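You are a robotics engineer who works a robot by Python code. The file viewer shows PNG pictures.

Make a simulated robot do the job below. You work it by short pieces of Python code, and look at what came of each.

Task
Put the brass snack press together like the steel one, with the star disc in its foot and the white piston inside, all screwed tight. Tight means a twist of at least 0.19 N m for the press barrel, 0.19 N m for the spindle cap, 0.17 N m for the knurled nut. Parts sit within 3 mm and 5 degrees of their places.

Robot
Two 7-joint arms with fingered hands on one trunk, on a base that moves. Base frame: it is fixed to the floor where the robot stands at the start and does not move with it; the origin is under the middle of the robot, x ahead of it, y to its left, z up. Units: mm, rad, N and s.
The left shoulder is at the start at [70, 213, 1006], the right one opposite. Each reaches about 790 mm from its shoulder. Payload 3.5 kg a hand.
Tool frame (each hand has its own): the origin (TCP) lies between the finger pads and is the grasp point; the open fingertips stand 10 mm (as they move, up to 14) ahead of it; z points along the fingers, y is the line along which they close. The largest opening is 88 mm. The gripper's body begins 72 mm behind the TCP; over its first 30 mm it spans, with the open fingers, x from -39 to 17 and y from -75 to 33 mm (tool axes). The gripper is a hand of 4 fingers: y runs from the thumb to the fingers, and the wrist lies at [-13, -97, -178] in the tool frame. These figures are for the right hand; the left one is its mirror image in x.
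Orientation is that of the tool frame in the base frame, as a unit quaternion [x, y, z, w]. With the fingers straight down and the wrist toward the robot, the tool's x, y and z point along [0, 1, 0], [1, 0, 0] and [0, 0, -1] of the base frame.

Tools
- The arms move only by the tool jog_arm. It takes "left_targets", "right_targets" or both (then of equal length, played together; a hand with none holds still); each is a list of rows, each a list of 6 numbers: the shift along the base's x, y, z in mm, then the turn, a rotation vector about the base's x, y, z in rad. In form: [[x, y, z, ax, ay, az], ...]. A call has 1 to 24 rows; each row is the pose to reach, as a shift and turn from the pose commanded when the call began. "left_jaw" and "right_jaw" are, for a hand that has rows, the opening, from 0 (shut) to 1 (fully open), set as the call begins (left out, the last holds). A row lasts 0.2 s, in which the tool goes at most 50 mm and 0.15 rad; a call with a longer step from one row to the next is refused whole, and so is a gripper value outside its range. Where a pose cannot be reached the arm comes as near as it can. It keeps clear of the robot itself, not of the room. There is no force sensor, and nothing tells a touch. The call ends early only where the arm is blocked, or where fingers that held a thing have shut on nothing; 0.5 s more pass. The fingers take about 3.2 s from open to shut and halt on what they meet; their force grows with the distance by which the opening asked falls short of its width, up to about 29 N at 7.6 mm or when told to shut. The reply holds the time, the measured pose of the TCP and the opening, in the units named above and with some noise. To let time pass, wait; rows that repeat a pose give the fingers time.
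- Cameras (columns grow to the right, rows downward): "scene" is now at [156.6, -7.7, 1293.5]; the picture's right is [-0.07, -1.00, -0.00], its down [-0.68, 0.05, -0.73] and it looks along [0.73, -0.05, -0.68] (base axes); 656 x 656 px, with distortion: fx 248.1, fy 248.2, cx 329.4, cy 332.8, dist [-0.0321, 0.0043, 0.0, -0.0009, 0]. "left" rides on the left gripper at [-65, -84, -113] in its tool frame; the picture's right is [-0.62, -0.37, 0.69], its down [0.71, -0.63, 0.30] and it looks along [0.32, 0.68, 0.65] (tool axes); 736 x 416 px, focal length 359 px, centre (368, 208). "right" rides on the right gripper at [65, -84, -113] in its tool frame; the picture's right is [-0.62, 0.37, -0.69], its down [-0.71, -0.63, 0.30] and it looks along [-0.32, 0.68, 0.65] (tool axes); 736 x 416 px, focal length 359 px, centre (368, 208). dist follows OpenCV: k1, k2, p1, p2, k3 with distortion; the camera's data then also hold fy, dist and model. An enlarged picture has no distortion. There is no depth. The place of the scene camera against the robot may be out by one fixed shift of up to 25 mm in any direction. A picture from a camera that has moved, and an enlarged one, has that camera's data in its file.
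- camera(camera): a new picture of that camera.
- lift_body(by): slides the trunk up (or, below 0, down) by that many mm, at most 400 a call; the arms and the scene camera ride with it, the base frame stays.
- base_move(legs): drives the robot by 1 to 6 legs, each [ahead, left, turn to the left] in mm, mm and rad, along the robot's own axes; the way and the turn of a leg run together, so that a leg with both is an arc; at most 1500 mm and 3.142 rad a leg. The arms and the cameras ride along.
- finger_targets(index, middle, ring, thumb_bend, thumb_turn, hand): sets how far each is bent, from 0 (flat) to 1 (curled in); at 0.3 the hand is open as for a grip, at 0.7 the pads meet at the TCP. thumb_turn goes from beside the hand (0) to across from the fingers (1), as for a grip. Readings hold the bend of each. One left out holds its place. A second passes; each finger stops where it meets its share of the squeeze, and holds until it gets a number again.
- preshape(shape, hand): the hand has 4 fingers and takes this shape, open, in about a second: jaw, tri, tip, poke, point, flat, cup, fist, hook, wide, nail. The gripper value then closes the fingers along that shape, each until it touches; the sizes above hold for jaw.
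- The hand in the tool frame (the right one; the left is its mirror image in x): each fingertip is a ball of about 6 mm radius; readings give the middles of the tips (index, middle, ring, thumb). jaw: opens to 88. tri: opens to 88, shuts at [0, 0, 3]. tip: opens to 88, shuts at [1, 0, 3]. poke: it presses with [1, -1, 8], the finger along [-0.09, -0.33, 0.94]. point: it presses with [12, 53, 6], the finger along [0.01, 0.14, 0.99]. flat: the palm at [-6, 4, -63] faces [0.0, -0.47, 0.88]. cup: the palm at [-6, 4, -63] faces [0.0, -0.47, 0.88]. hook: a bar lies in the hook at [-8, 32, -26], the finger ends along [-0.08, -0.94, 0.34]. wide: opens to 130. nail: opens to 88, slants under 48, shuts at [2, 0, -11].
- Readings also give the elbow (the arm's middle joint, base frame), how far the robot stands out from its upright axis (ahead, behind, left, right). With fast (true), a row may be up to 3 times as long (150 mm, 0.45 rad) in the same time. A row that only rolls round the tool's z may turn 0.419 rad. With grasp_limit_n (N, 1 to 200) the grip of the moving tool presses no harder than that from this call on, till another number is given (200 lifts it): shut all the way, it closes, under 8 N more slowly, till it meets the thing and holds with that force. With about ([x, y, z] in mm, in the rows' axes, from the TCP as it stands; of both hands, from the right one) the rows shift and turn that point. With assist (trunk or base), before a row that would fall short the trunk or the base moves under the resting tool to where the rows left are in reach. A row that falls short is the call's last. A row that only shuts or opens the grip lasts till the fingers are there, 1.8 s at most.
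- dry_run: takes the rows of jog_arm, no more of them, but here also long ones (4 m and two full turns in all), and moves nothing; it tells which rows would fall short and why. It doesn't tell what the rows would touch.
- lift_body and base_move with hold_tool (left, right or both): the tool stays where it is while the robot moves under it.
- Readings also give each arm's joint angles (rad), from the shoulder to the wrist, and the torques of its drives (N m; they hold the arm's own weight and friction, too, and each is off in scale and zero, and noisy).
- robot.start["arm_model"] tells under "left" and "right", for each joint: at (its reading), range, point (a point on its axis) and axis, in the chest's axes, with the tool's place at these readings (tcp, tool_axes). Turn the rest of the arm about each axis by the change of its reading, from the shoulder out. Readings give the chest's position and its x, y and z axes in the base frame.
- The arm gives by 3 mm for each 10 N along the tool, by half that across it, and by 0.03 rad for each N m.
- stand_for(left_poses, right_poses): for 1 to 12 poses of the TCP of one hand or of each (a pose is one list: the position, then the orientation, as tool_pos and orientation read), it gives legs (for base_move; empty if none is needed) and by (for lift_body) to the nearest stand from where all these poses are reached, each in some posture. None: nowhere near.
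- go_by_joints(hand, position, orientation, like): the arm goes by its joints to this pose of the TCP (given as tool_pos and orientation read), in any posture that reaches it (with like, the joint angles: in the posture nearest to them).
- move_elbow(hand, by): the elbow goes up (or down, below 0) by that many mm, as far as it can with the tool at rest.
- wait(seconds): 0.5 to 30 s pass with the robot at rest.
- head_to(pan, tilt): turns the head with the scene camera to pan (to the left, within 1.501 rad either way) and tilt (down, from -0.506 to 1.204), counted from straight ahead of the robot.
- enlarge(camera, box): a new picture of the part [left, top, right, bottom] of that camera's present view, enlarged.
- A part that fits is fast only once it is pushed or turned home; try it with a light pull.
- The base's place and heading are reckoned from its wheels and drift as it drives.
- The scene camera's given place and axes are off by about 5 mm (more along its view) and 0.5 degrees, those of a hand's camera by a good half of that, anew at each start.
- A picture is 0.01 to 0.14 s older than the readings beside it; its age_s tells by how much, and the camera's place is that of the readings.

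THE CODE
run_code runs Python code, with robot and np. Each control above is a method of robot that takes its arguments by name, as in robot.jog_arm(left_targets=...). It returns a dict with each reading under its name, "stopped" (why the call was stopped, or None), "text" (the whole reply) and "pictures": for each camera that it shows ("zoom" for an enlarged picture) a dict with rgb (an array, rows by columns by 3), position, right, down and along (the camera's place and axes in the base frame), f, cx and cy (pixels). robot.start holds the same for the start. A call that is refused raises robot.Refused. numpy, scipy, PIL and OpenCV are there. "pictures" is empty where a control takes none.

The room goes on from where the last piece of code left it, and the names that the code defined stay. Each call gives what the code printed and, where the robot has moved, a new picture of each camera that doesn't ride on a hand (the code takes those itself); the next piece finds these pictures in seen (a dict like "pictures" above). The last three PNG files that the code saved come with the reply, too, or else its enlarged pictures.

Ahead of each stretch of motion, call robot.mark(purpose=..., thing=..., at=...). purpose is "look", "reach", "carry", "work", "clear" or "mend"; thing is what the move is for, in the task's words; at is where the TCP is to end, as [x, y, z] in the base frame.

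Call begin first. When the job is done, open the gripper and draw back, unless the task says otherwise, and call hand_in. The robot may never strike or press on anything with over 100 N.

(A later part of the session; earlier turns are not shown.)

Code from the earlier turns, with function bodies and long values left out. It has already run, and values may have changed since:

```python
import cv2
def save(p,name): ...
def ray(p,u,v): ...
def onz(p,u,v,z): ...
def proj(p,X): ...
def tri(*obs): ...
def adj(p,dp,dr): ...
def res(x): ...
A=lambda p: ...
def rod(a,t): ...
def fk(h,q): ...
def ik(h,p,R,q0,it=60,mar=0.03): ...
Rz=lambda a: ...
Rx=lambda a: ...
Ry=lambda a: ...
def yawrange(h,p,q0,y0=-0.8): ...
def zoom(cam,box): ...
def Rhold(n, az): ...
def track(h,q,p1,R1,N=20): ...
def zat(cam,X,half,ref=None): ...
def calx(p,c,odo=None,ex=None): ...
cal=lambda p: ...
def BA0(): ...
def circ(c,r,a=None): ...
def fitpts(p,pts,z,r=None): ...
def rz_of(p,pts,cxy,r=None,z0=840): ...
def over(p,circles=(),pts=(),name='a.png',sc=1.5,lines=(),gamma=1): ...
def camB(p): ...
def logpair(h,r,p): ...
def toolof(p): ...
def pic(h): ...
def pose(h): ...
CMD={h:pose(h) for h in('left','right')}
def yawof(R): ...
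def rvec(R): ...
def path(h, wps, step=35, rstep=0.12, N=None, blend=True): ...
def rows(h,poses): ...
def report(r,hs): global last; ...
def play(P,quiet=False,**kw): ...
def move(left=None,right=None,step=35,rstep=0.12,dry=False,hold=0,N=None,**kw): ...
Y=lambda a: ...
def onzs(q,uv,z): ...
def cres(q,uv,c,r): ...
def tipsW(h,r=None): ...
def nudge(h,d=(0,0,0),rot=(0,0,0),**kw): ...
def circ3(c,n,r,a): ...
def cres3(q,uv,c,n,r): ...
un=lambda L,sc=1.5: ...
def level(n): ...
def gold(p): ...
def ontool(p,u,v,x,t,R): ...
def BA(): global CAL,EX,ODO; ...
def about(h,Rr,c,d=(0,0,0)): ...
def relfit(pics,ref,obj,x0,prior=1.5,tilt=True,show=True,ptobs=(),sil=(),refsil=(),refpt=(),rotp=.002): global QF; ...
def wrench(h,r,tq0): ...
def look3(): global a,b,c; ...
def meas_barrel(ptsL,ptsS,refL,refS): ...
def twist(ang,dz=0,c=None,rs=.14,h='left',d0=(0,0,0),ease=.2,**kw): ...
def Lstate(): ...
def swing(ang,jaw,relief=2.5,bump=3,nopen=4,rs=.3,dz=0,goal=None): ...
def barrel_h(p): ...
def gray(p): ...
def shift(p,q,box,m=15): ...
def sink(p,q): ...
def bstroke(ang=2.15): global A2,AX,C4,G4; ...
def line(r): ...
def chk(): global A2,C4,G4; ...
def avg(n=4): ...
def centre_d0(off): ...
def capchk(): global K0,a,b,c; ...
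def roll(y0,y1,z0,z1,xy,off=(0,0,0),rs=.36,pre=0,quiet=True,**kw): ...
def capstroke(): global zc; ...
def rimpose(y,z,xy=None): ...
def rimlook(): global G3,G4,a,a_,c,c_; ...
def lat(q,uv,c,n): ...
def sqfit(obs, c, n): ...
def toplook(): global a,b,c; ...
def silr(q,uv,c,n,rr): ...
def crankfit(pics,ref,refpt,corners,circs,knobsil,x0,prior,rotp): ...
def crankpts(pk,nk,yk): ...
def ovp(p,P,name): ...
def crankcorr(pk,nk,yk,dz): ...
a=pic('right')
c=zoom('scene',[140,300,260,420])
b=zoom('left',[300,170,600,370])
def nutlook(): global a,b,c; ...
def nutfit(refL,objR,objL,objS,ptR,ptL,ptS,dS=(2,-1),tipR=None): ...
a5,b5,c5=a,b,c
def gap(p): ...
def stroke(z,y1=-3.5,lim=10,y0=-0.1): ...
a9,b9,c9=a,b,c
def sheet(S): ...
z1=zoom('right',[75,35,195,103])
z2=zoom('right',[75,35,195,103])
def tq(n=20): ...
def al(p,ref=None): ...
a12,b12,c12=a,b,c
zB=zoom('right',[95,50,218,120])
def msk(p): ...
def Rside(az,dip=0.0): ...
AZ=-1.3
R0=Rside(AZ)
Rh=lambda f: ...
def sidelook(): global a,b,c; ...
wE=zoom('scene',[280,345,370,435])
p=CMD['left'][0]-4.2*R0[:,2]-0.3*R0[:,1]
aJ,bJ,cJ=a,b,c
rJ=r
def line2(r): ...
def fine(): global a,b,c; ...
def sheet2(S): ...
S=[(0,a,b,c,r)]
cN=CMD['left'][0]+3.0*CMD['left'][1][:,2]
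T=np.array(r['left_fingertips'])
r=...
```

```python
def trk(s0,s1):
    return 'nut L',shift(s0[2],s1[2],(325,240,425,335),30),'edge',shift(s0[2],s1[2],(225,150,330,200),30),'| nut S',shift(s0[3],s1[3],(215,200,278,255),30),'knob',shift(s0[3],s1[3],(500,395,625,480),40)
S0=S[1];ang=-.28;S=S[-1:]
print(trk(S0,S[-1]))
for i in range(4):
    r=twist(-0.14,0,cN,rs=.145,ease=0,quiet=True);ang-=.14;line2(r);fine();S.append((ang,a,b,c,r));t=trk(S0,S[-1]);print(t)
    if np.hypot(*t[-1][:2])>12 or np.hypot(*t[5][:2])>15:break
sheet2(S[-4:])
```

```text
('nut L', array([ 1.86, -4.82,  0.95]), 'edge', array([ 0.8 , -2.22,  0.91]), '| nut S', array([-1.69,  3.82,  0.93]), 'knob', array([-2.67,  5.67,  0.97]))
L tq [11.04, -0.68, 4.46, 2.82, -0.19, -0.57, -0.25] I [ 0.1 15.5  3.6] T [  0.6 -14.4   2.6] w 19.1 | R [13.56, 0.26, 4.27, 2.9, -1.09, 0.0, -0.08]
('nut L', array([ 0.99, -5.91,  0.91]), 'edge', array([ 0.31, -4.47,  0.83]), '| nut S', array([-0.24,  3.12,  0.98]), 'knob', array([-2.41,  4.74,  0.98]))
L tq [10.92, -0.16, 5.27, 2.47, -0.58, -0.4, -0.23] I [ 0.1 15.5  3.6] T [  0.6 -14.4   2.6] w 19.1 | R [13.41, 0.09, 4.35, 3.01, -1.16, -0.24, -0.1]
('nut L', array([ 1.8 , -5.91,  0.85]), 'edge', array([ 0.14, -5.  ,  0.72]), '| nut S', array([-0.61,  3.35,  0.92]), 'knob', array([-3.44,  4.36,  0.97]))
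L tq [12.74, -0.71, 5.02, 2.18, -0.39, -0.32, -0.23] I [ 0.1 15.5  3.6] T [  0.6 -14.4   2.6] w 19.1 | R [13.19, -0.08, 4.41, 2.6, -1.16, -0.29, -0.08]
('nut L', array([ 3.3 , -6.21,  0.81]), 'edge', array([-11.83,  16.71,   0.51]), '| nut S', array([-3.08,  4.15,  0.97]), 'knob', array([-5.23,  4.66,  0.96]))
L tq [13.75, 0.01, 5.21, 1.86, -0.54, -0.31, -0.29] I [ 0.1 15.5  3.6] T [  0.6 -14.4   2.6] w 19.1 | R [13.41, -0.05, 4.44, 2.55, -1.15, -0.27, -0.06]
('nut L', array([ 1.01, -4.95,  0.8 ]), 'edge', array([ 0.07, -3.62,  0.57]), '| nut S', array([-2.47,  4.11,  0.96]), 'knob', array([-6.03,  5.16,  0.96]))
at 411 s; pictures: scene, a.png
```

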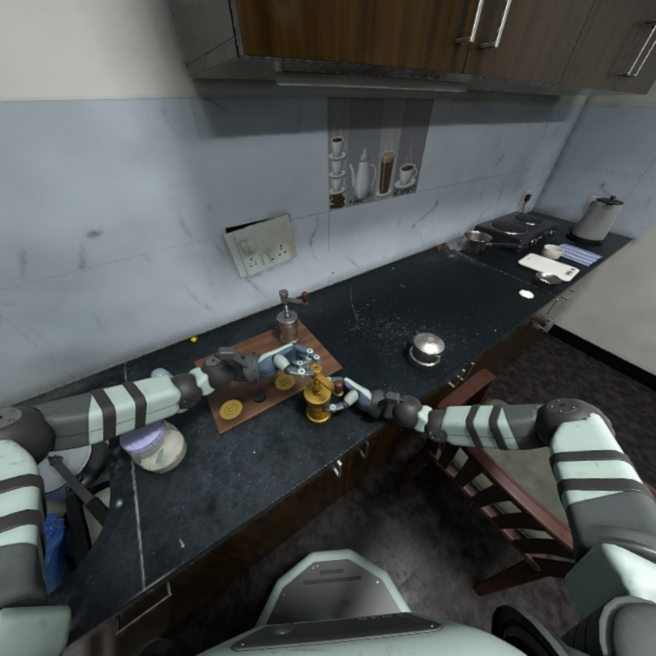

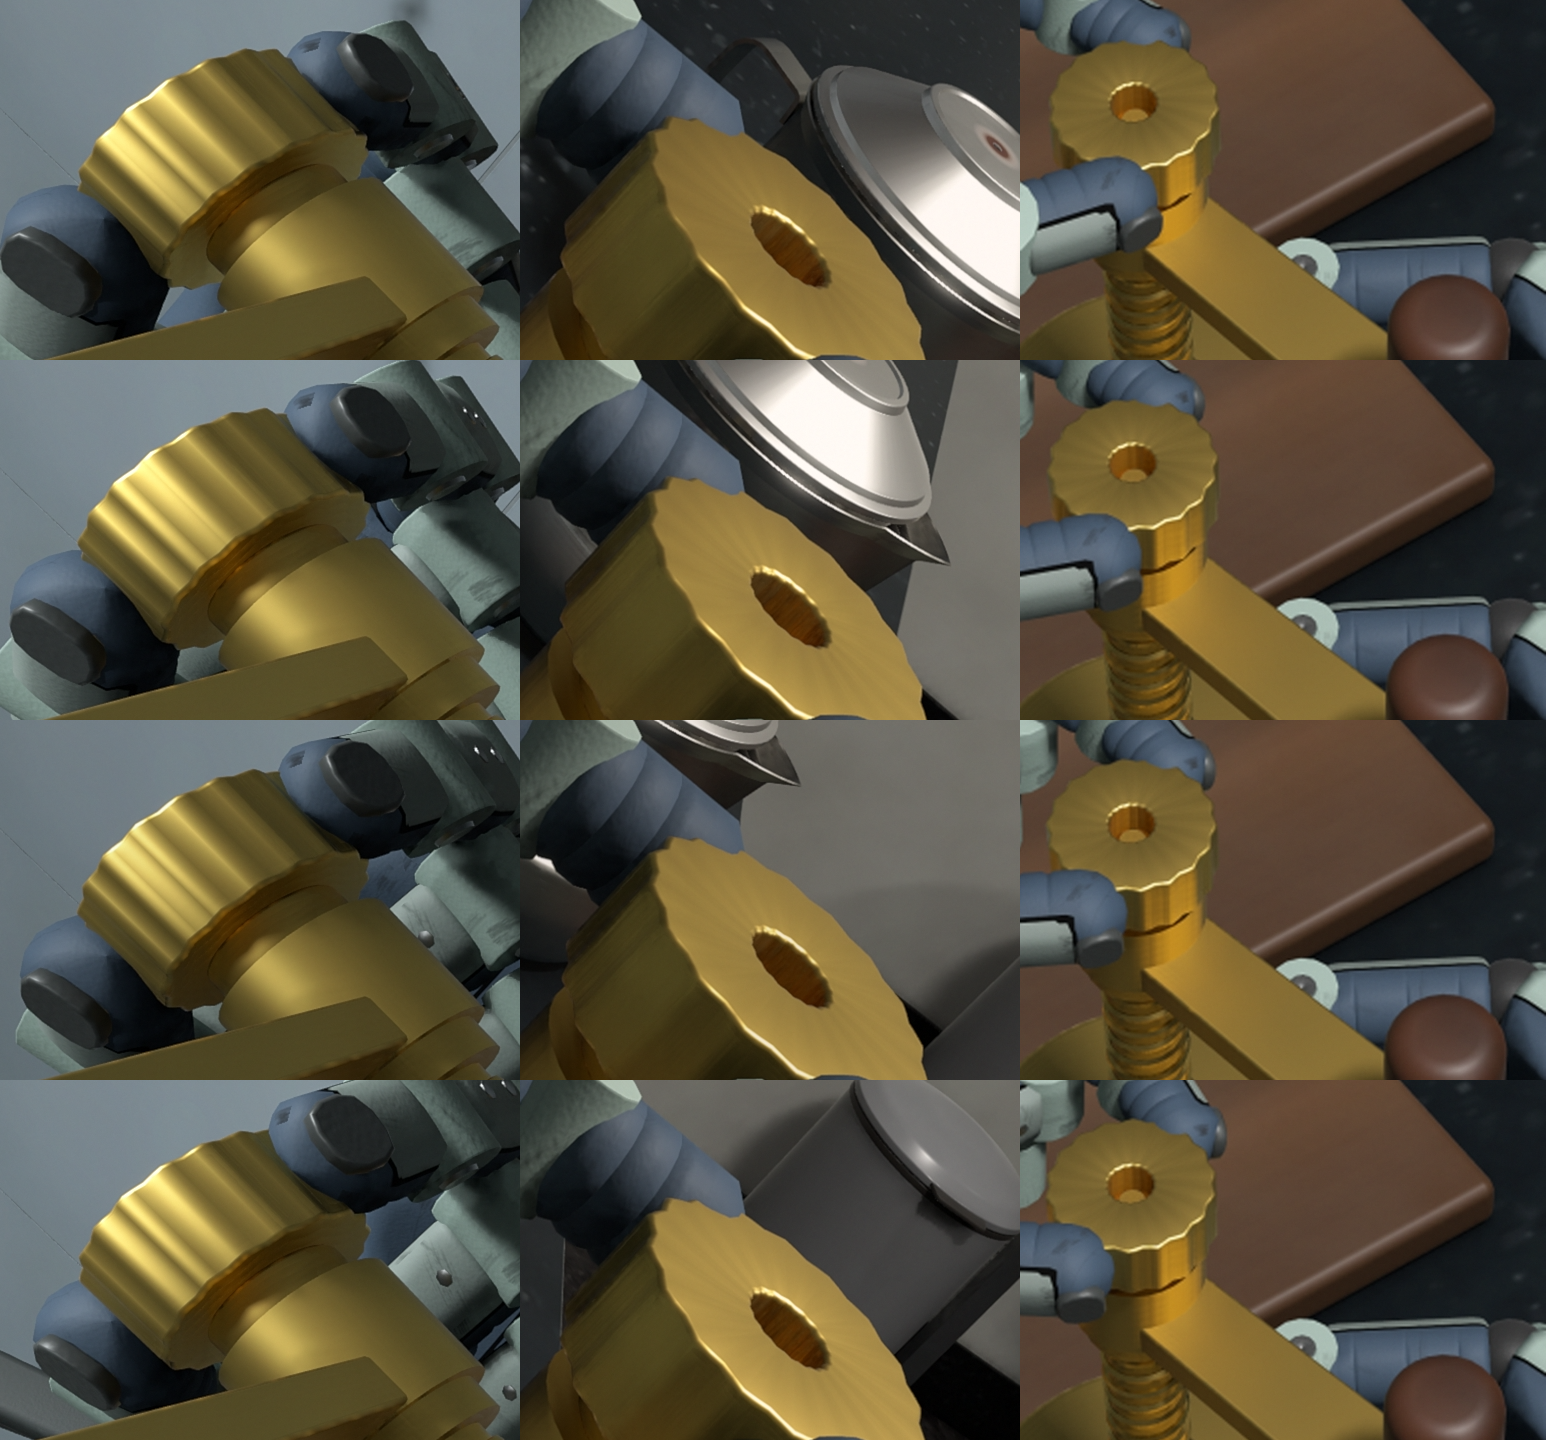

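```python
zN=zoom('right',[75,35,195,103])
def rect(p,sc=40,W=14,H=(-16,19)):
    q=cal(p);o=np.array(q['position']);c0=np.array([698.5,11.5,991.]);d=c0-o;d[2]=0;d/=np.linalg.norm(d);e=np.array([d[1],-d[0],0])
    us=np.arange(-W*sc,W*sc)/sc;vs=np.arange(H[1]*sc,H[0]*sc,-1)/sc
    X=c0+us[None,:,None]*e+vs[:,None,None]*np.array([0,0,1.])
    uv=proj(q,X.reshape(-1,3)).reshape(len(vs),len(us),2).astype(np.float32)
    return cv2.remap(p['rgb'],uv[...,0],uv[...,1],cv2.INTER_CUBIC)
ims=[rect(p,30)[:,300:560] for p in (a5,a9,z1,z2,a12,zB,S0[1],zN)]
im=np.hstack(ims).copy()
im=np.clip(im.astype(float)*1.5,0,255).astype(np.uint8)
for v in range(0,im.shape[0],30):im[v,::13]=(0,0,255)
save(im[200:700],'a.png');save(zN,'b.png')
```

```text
at 411 s; pictures: b.png
```

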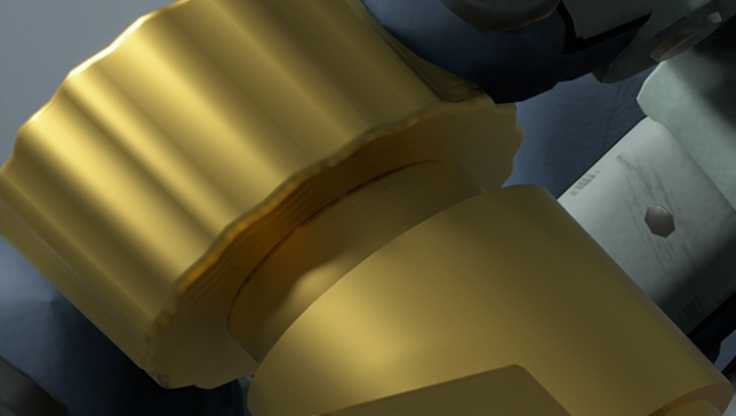

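```python
im2=im[220:620]
save(np.ascontiguousarray(np.vstack([im2[:,:1040],im2[:,1040:]])),'d.png')
```

```text
at 411 s; pictures: d.png
```

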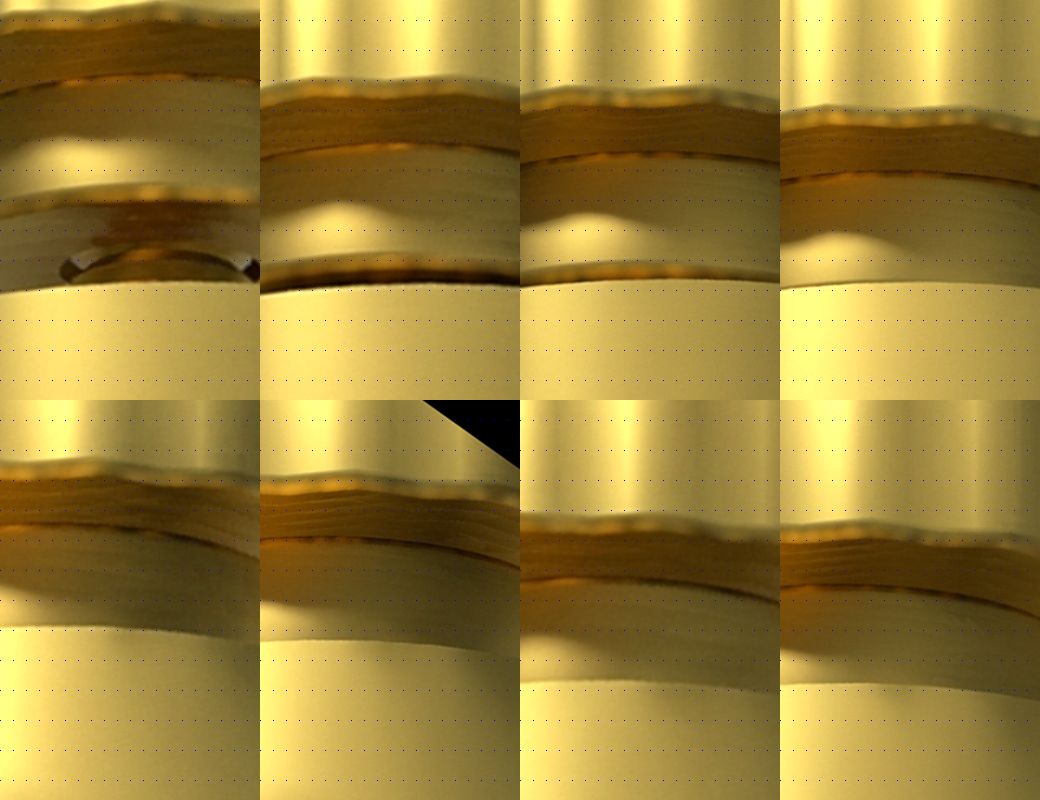

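```python
S=S[-1:]
print(robot.dry_run(left_targets=rows('left',[about('left',Rz(-t),cN) for t in (.14,.28,.42,.56,.7)]))['text'])
for i in range(3):
    r=twist(-0.13,0,cN,rs=.145,ease=0,quiet=True);ang-=.13;line2(r);fine();S.append((ang,a,b,c,r));t=trk(S0,S[-1]);print(t,r['left_elbow'])
    if np.hypot(*t[-1][:2])>18 or np.hypot(*t[5][:2])>15:break
sheet2(S[-4:])
```

```text
every row is in reach
left fingertips at the last pose, as now bent (base frame): [[701.0, 1.0, 1001.0], [746.0, 33.0, 994.0], [751.0, 36.0, 979.0], [693.0, 30.0, 1001.0]]
L tq [13.29, 0.06, 4.97, 1.06, -0.57, -0.54, -0.23] I [ 0.1 15.5  3.6] T [  0.6 -14.4   2.6] w 19.1 | R [13.22, 0.65, 4.26, 2.52, -1.1, 0.1, -0.09]
('nut L', array([ 3.32, -6.33,  0.79]), 'edge', array([ 0.85, -2.18,  0.62]), '| nut S', array([-6.12,  4.89,  0.92]), 'knob', array([-9.68,  5.87,  0.93])) [529.3, 391.0, 1094.9]
L tq [14.13, 0.11, 4.73, 0.96, -0.43, -0.18, -0.26] I [ 0.1 15.5  3.6] T [ -0.5 -16.2   2.3] w 19.2 | R [13.28, 0.53, 4.26, 2.42, -1.02, 0.08, -0.13]
('nut L', array([ 6.23, -7.06,  0.75]), 'edge', array([ 2.08, -0.75,  0.61]), '| nut S', array([-4.75,  4.85,  0.97]), 'knob', array([-8.64,  6.19,  0.94])) [540.3, 369.1, 1086.2]
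L tq [14.84, -0.21, 4.83, 0.77, -0.41, -0.11, -0.24] I [ 0.5 14.3  3. ] T [  0.  -16.    1.5] w 18.7 | R [13.51, 0.63, 4.26, 2.4, -1.15, 0.07, -0.13]
('nut L', array([ 3.67, -2.69,  0.74]), 'edge', array([-11.31,  25.22,   0.51]), '| nut S', array([-4.36,  4.77,  0.95]), 'knob', array([-10.16,   7.19,   0.93])) [551.0, 344.7, 1074.9]
at 412 s; pictures: scene, a.png
```

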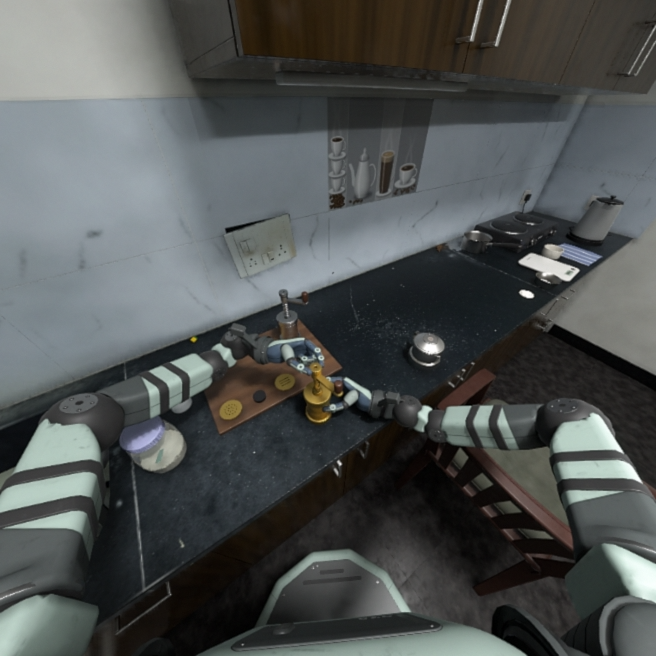

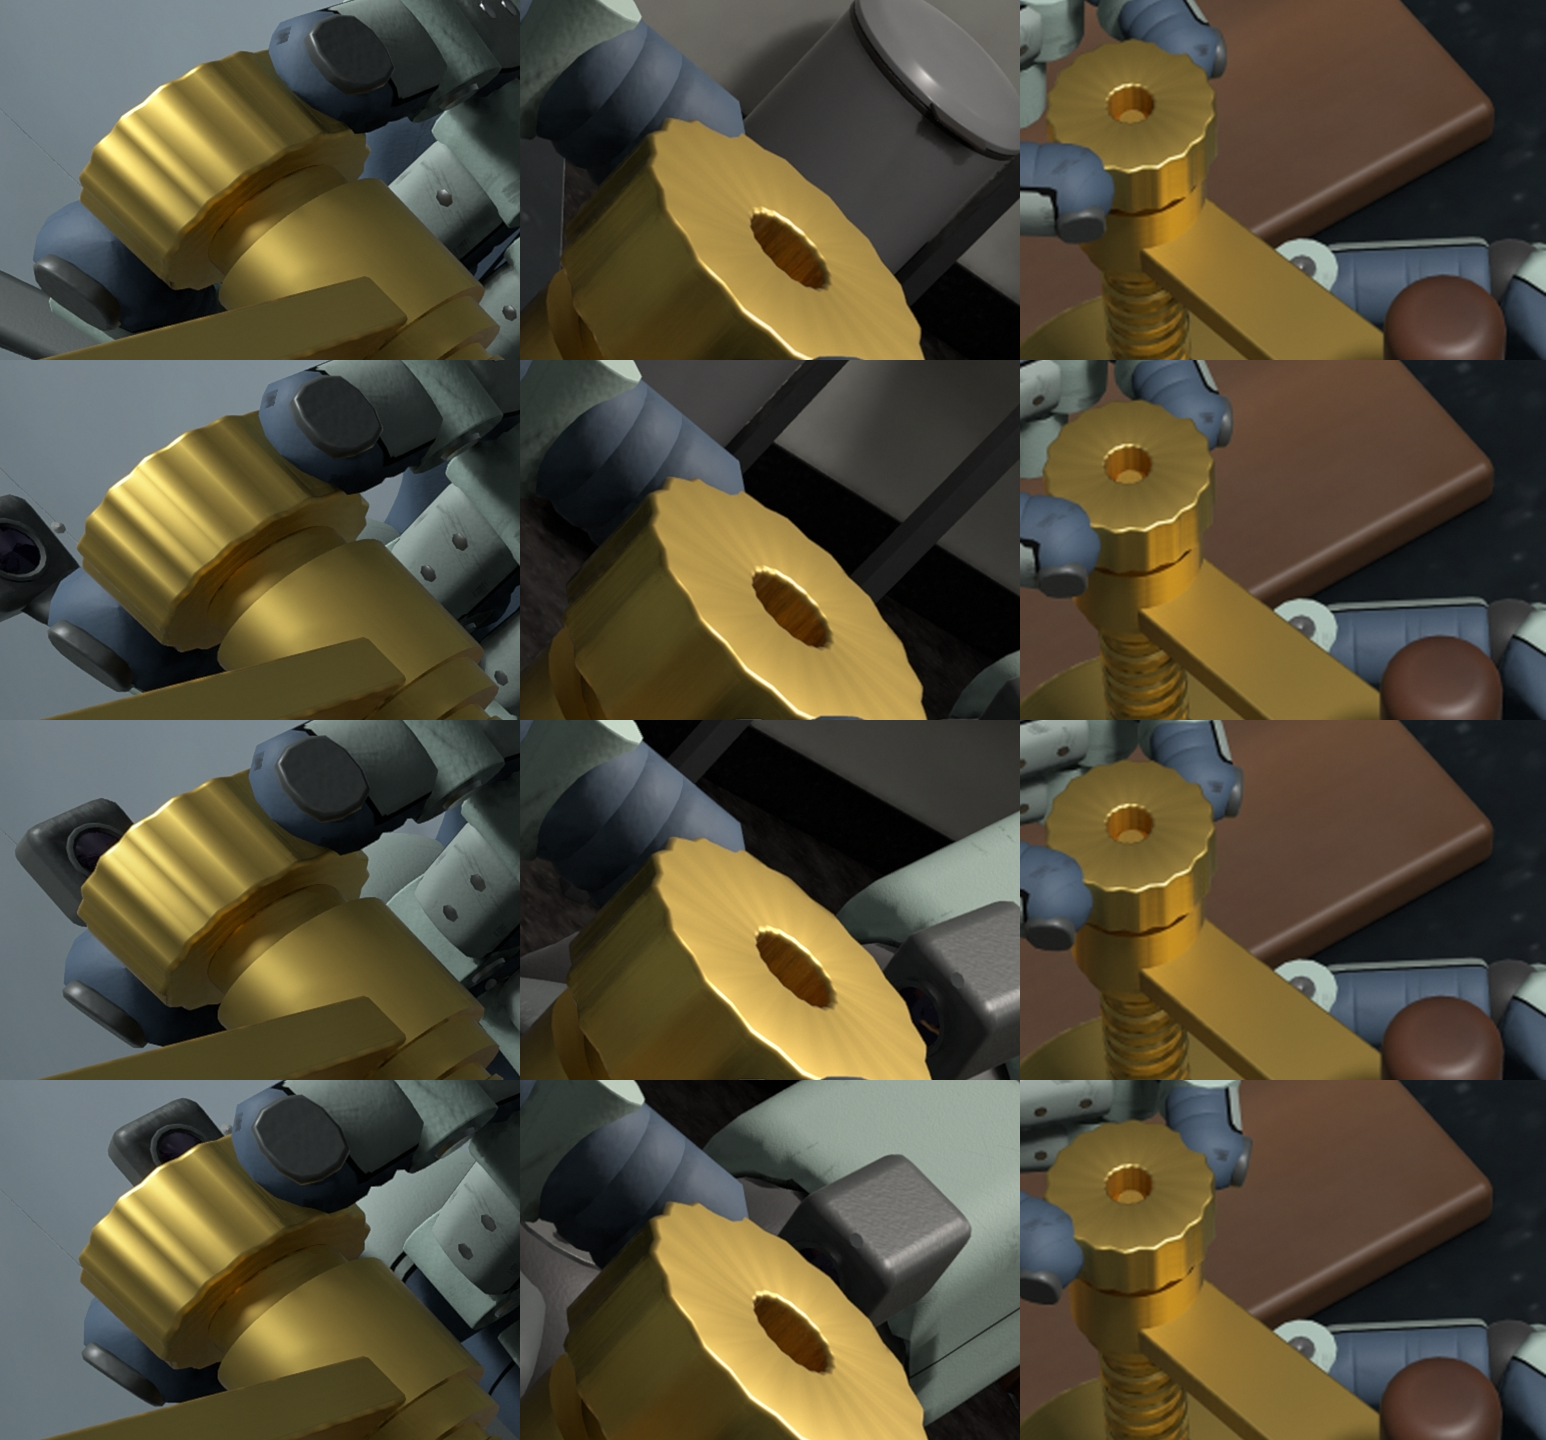

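```python
S=S[-1:]
for i in range(2):
    r=twist(-0.135,0,cN,rs=.145,ease=0,quiet=True);ang-=.135;line2(r);fine();S.append((ang,a,b,c,r));t=trk(S0,S[-1]);print(t,r['left_elbow'])
    if np.hypot(*t[-1][:2])>25 or np.hypot(*t[5][:2])>18:break
sheet2(S[-4:])
```

```text
L tq [15.59, 0.61, 4.57, 1.02, -0.39, -0.14, -0.23] I [ 0.5 14.3  3. ] T [  0.  -16.    1.5] w 18.6 | R [13.08, 0.83, 4.36, 2.49, -1.33, 0.13, -0.06]
('nut L', array([ 1.87, -2.02,  0.71]), 'edge', array([ -0.14, -18.95,   0.56]), '| nut S', array([-7.49,  5.75,  0.93]), 'knob', array([-12.67,   8.33,   0.91])) [564.1, 316.9, 1059.5]
L tq [16.22, -0.44, 4.43, 1.1, -0.37, -0.37, -0.3] I [ 0.5 14.3  3. ] T [  0.  -16.    1.5] w 18.5 | R [13.88, 0.74, 4.66, 2.38, -1.4, -0.27, 0.03]
('nut L', array([-2.01, -3.05,  0.67]), 'edge', array([ -9.43, -30.  ,   0.54]), '| nut S', array([-5.69,  7.76,  0.97]), 'knob', array([-12.2 ,  11.44,   0.89])) [569.2, 284.7, 1049.2]
at 414 s; pictures: scene, a.png
```

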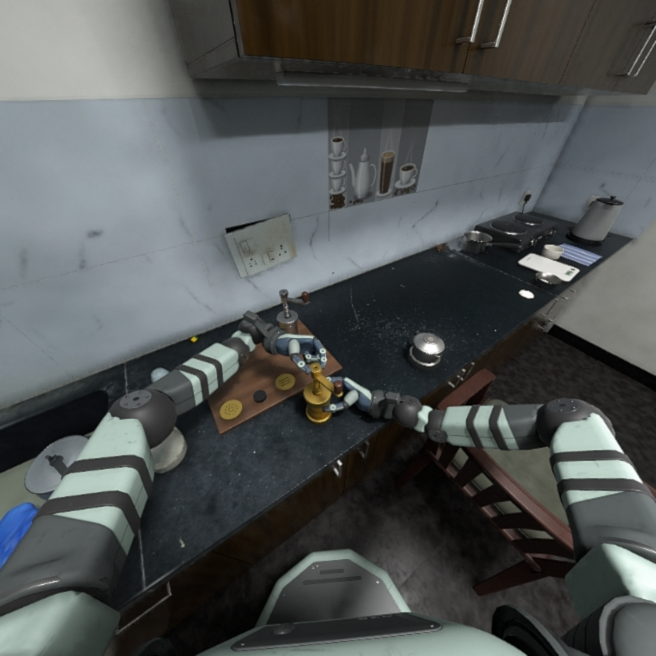

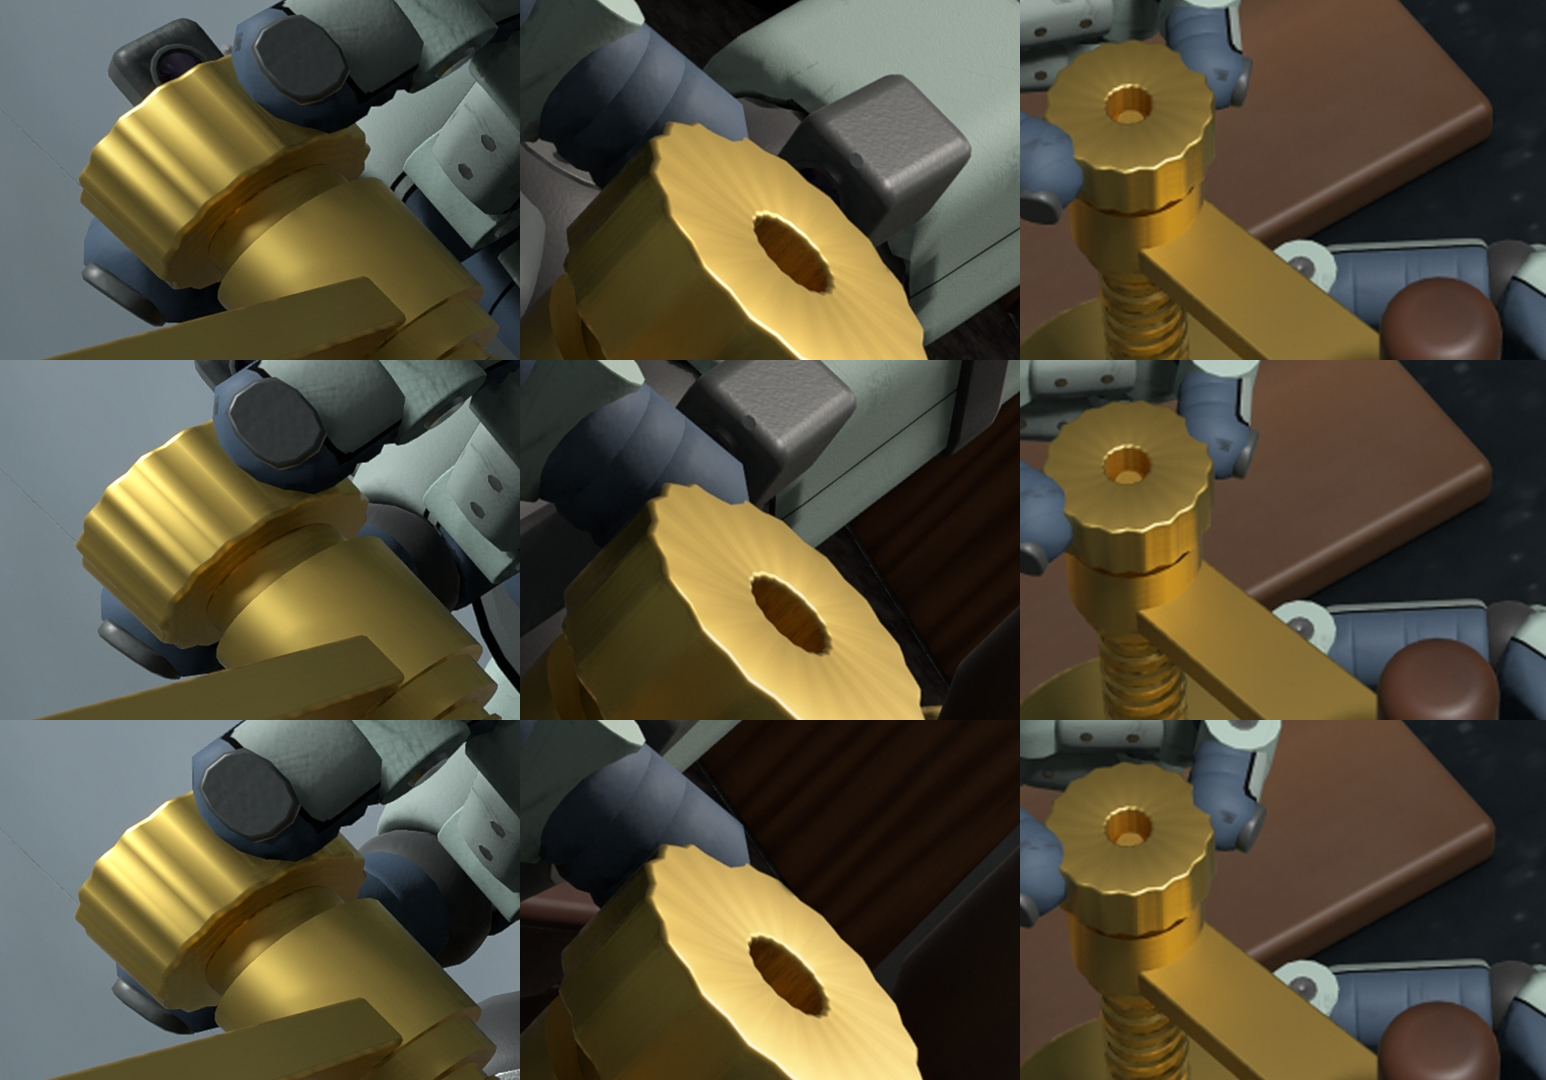

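```python
Sl=S[-1]
r=nudge('left',left_jaw=0.37,quiet=True);line2(r);fine();So=(ang,a,b,c,r);print(trk(S0,So));print(wrench('left',Sl[4],np.array(r['left_joint torques'])))
az=AZ+ang;print(az)
print(robot.dry_run(left_targets=rows('left',[about('left',Rz(t),cN) for t in np.linspace(.1,-1.15-az,12)]))['text'])
r=twist(-1.15-az,0,cN,rs=.145,ease=.15);line2(r);fine();Sb=(0,a,b,c,r);rJ2=r
sheet2([Sl,So,Sb]);sidelook()
```

```text
L tq [17.86, 0.32, 4.81, 1.2, -0.5, 0.07, -0.18] I [-0.1 22.1  2.5] T [ -0.2 -23.2   2. ] w 33.3 | R [13.61, 0.13, 5.17, 2.44, -1.55, -0.16, -0.04]
('nut L', array([-13.99, -16.09,   0.68]), 'edge', array([-28.01,   4.18,   0.51]), '| nut S', array([-3.02,  3.98,  0.99]), 'knob', array([-9.49,  6.25,  0.92]))
[ 5.758 -0.572 -3.804 -0.802  0.436 -1.406]
-2.8
every row is in reach
left fingertips at the last pose, as now bent (base frame): [[717.0, 24.0, 1001.0], [676.0, 53.0, 994.0], [671.0, 58.0, 980.0], [675.0, 7.0, 1001.0]]
["left joints allow a turn about the tool's z of: [3.316, -0.175]"]
left t 418.8 pos [ 695.1   16.6 1002.1] err [ 0.  -0.6  2.1] [-0.003 -0.002  0.002] yaw 0.423 w 33.3
   tips [[-0.1, 22.1, 2.5], [6.5, -2.6, -39.6], [21.2, -5.9, -45.9], [-0.2, -23.2, 2.0]] bend [0.55, 0.93, 0.95, 0.55, 1.0]
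   q [1.269, 0.761, 1.089, 2.328, -1.119, 0.744, -0.925] tq [11.52, 1.39, 4.86, 3.29, -0.37, -0.58, -0.16]
L tq [11.52, 1.39, 4.86, 3.29, -0.37, -0.58, -0.16] I [-0.1 22.1  2.5] T [ -0.2 -23.2   2. ] w 33.3 | R [13.76, 0.23, 5.19, 2.85, -1.54, -0.34, -0.01]
at 419 s; pictures: scene, a.png, c.png
```

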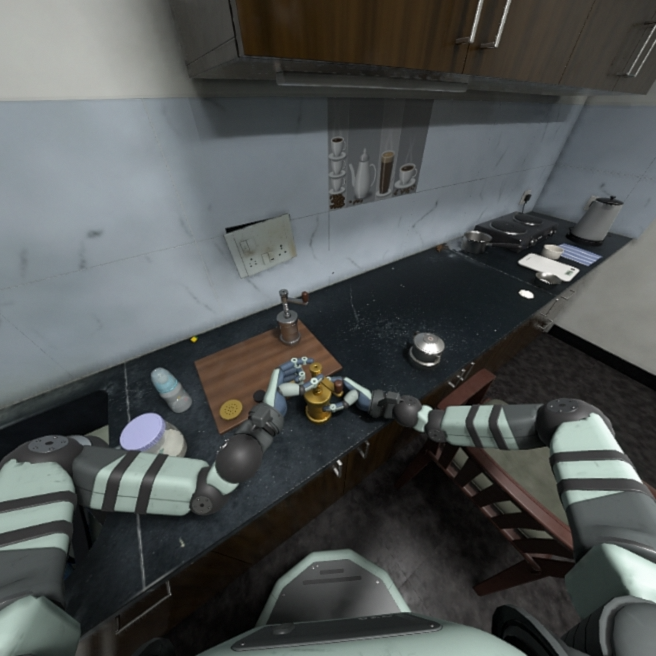

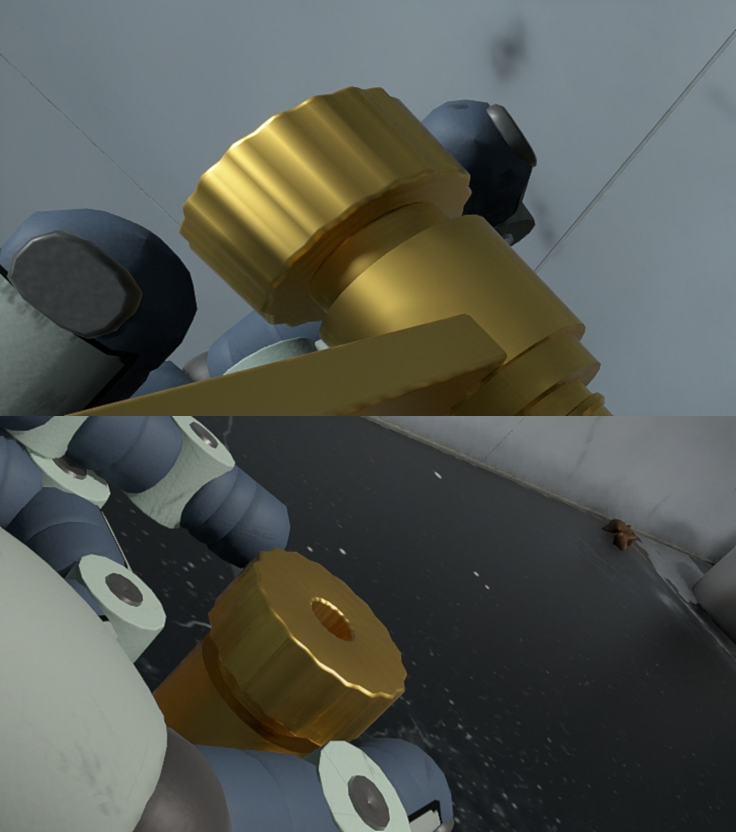

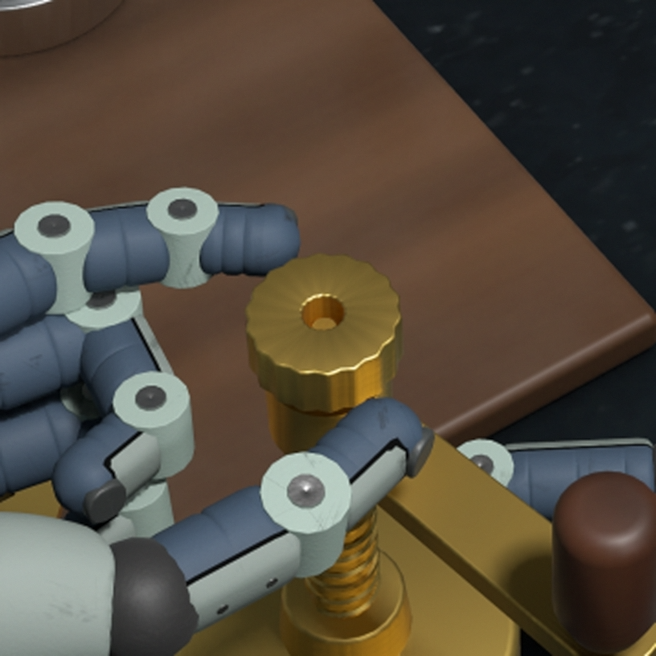

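```python
AZ=-1.15;ang=0
r=nudge('left',left_jaw=0,grasp_limit_n=10,quiet=True);line2(r);fine();S0=(0,a,b,c,r);S=[S0]
for i in range(3):
    kw=dict(left_jaw=0,grasp_limit_n=16) if i==0 else {}
    r=twist(-0.135,0,cN,rs=.145,ease=0,quiet=True,**kw);ang-=.135;line2(r);fine();S.append((ang,a,b,c,r));t=trk(S0,S[-1]);print(t)
    if np.hypot(*t[-1][:2])>25 or np.hypot(*t[5][:2])>15:break
sheet2(S[-4:])
```

```text
L tq [10.83, 0.75, 4.83, 3.82, -0.45, -0.59, -0.2] I [ 0.3 15.9  3.4] T [  0.1 -14.7   2. ] w 20.9 | R [13.88, 0.17, 4.91, 2.32, -1.54, -0.23, -0.02]
L tq [11.65, 0.43, 5.45, 4.27, -0.7, -0.71, -0.14] I [-0.8 15.1  2.8] T [  0.1 -14.7   2. ] w 18.9 | R [13.73, 0.34, 5.07, 2.47, -1.51, 0.04, -0.05]
('nut L', array([ 0.48, -0.33,  0.95]), 'edge', array([9.11, 1.97, 0.84]), '| nut S', array([1.01, 2.28, 0.97]), 'knob', array([-1.12,  5.7 ,  0.98]))
L tq [11.38, 0.13, 5.07, 3.83, -0.78, -0.54, -0.15] I [-0.8 15.1  2.8] T [  0.1 -14.7   2. ] w 18.5 | R [13.88, 0.28, 5.09, 2.36, -1.58, 0.06, 0.01]
('nut L', array([ 3.09, -4.08,  0.94]), 'edge', array([ 8.14, -3.56,  0.82]), '| nut S', array([-0.02,  3.9 ,  0.93]), 'knob', array([-3.79,  9.65,  0.95]))
L tq [11.85, -0.31, 5.43, 3.64, -0.89, -0.59, -0.19] I [-0.8 15.1  2.8] T [ -1.1 -14.3   2.3] w 18.5 | R [13.96, 0.06, 5.61, 2.49, -1.72, 0.06, -0.05]
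('nut L', array([ 2.52, -4.78,  0.9 ]), 'edge', array([ 8.04, -3.41,  0.8 ]), '| nut S', array([ 0.74, -0.76,  0.95]), 'knob', array([-3.59,  6.13,  0.94]))
at 422 s; pictures: scene, a.png
```

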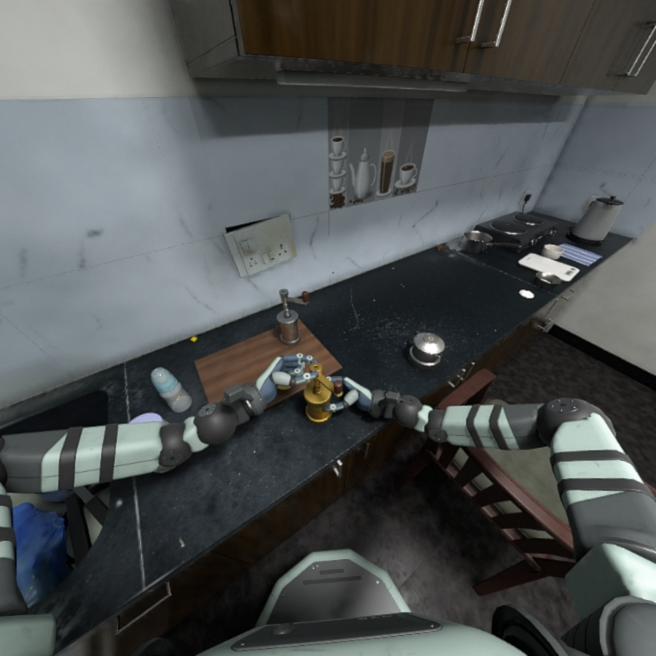

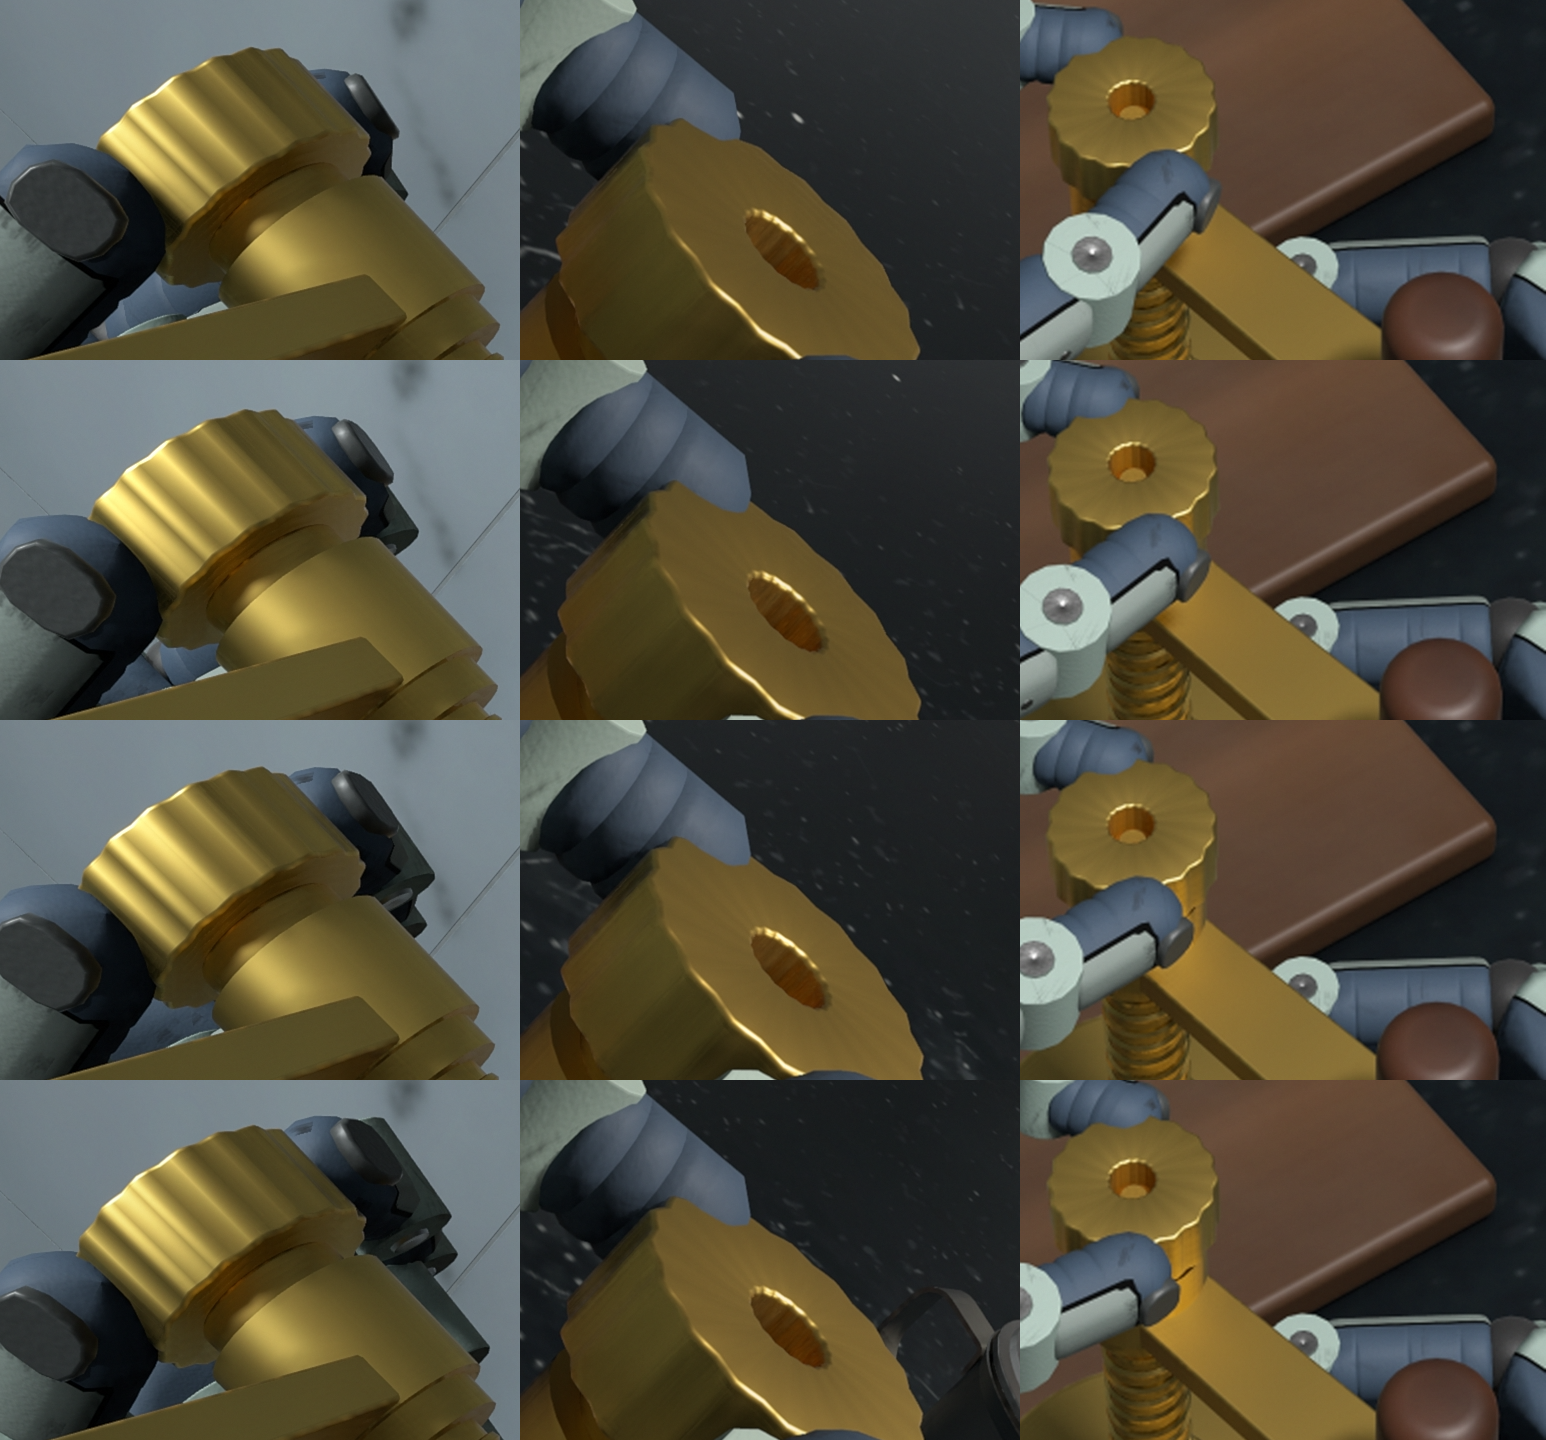

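```python
S=S[-1:];S0=S[0]
for i in range(6):
    r=twist(-0.135,0,cN,rs=.145,ease=0,quiet=True);ang-=.135;line2(r);fine();S.append((ang,a,b,c,r));t=trk(S0,S[-1]);print(t)
    if np.hypot(*(t[-1][:2]-t[5][:2]))>12 or np.hypot(*t[5][:2])>15:break
sheet2(S[-4:])
```

```text
L tq [11.78, -1.08, 5.04, 3.11, -0.59, -0.57, -0.24] I [-0.8 15.1  2.8] T [ -1.1 -14.3   2.3] w 18.7 | R [14.26, 0.43, 5.23, 2.58, -1.66, 0.08, 0.0]
('nut L', array([-0.1 , -4.11,  0.98]), 'edge', array([ 0.09, -2.74,  0.94]), '| nut S', array([-0.26, -0.15,  0.96]), 'knob', array([-1.17,  0.65,  0.99]))
L tq [12.91, -0.38, 5.75, 2.64, -1.05, -0.66, -0.2] I [-0.8 15.1  2.8] T [ -1.1 -14.3   2.3] w 18.6 | R [14.79, 1.25, 5.48, 2.45, -1.67, 0.12, -0.02]
('nut L', array([-4.24, -2.95,  0.94]), 'edge', array([-6.75,  1.79,  0.8 ]), '| nut S', array([-4.26,  2.03,  0.92]), 'knob', array([-4.07,  4.37,  0.95]))
L tq [13.79, -0.33, 5.91, 2.52, -1.22, -0.55, -0.22] I [-0.8 15.1  2.8] T [ -1.1 -14.3   2.3] w 18.6 | R [14.73, 1.32, 5.5, 2.0, -1.64, 0.15, -0.01]
('nut L', array([-8.74, -4.04,  0.88]), 'edge', array([-23.41,  13.68,   0.75]), '| nut S', array([-11.3 ,   5.69,   0.96]), 'knob', array([-15.49,  10.56,   0.88]))
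L tq [13.53, -0.03, 6.18, 1.54, -1.27, -0.63, -0.17] I [-0.8 15.1  2.8] T [ -1.1 -14.3   2.3] w 18.0 | R [14.47, 1.06, 5.27, 1.85, -1.7, 0.04, 0.01]
('nut L', array([-11.13,  -2.92,   0.87]), 'edge', array([-22.71,  11.37,   0.77]), '| nut S', array([-10.11,   3.26,   0.98]), 'knob', array([-18.  ,   9.46,   0.86]))
L tq [14.44, 0.3, 6.24, 1.47, -1.24, -0.43, -0.22] I [-0.8 15.1  2.8] T [ -1.3 -16.    2.4] w 17.9 | R [14.09, 1.17, 5.35, 1.97, -1.65, 0.02, 0.02]
('nut L', array([-12.18,  -2.81,   0.86]), 'edge', array([-25.97,  13.73,   0.78]), '| nut S', array([-11.79,   1.8 ,   0.95]), 'knob', array([-22.32,   8.19,   0.85]))
at 426 s; pictures: scene, a.png
```

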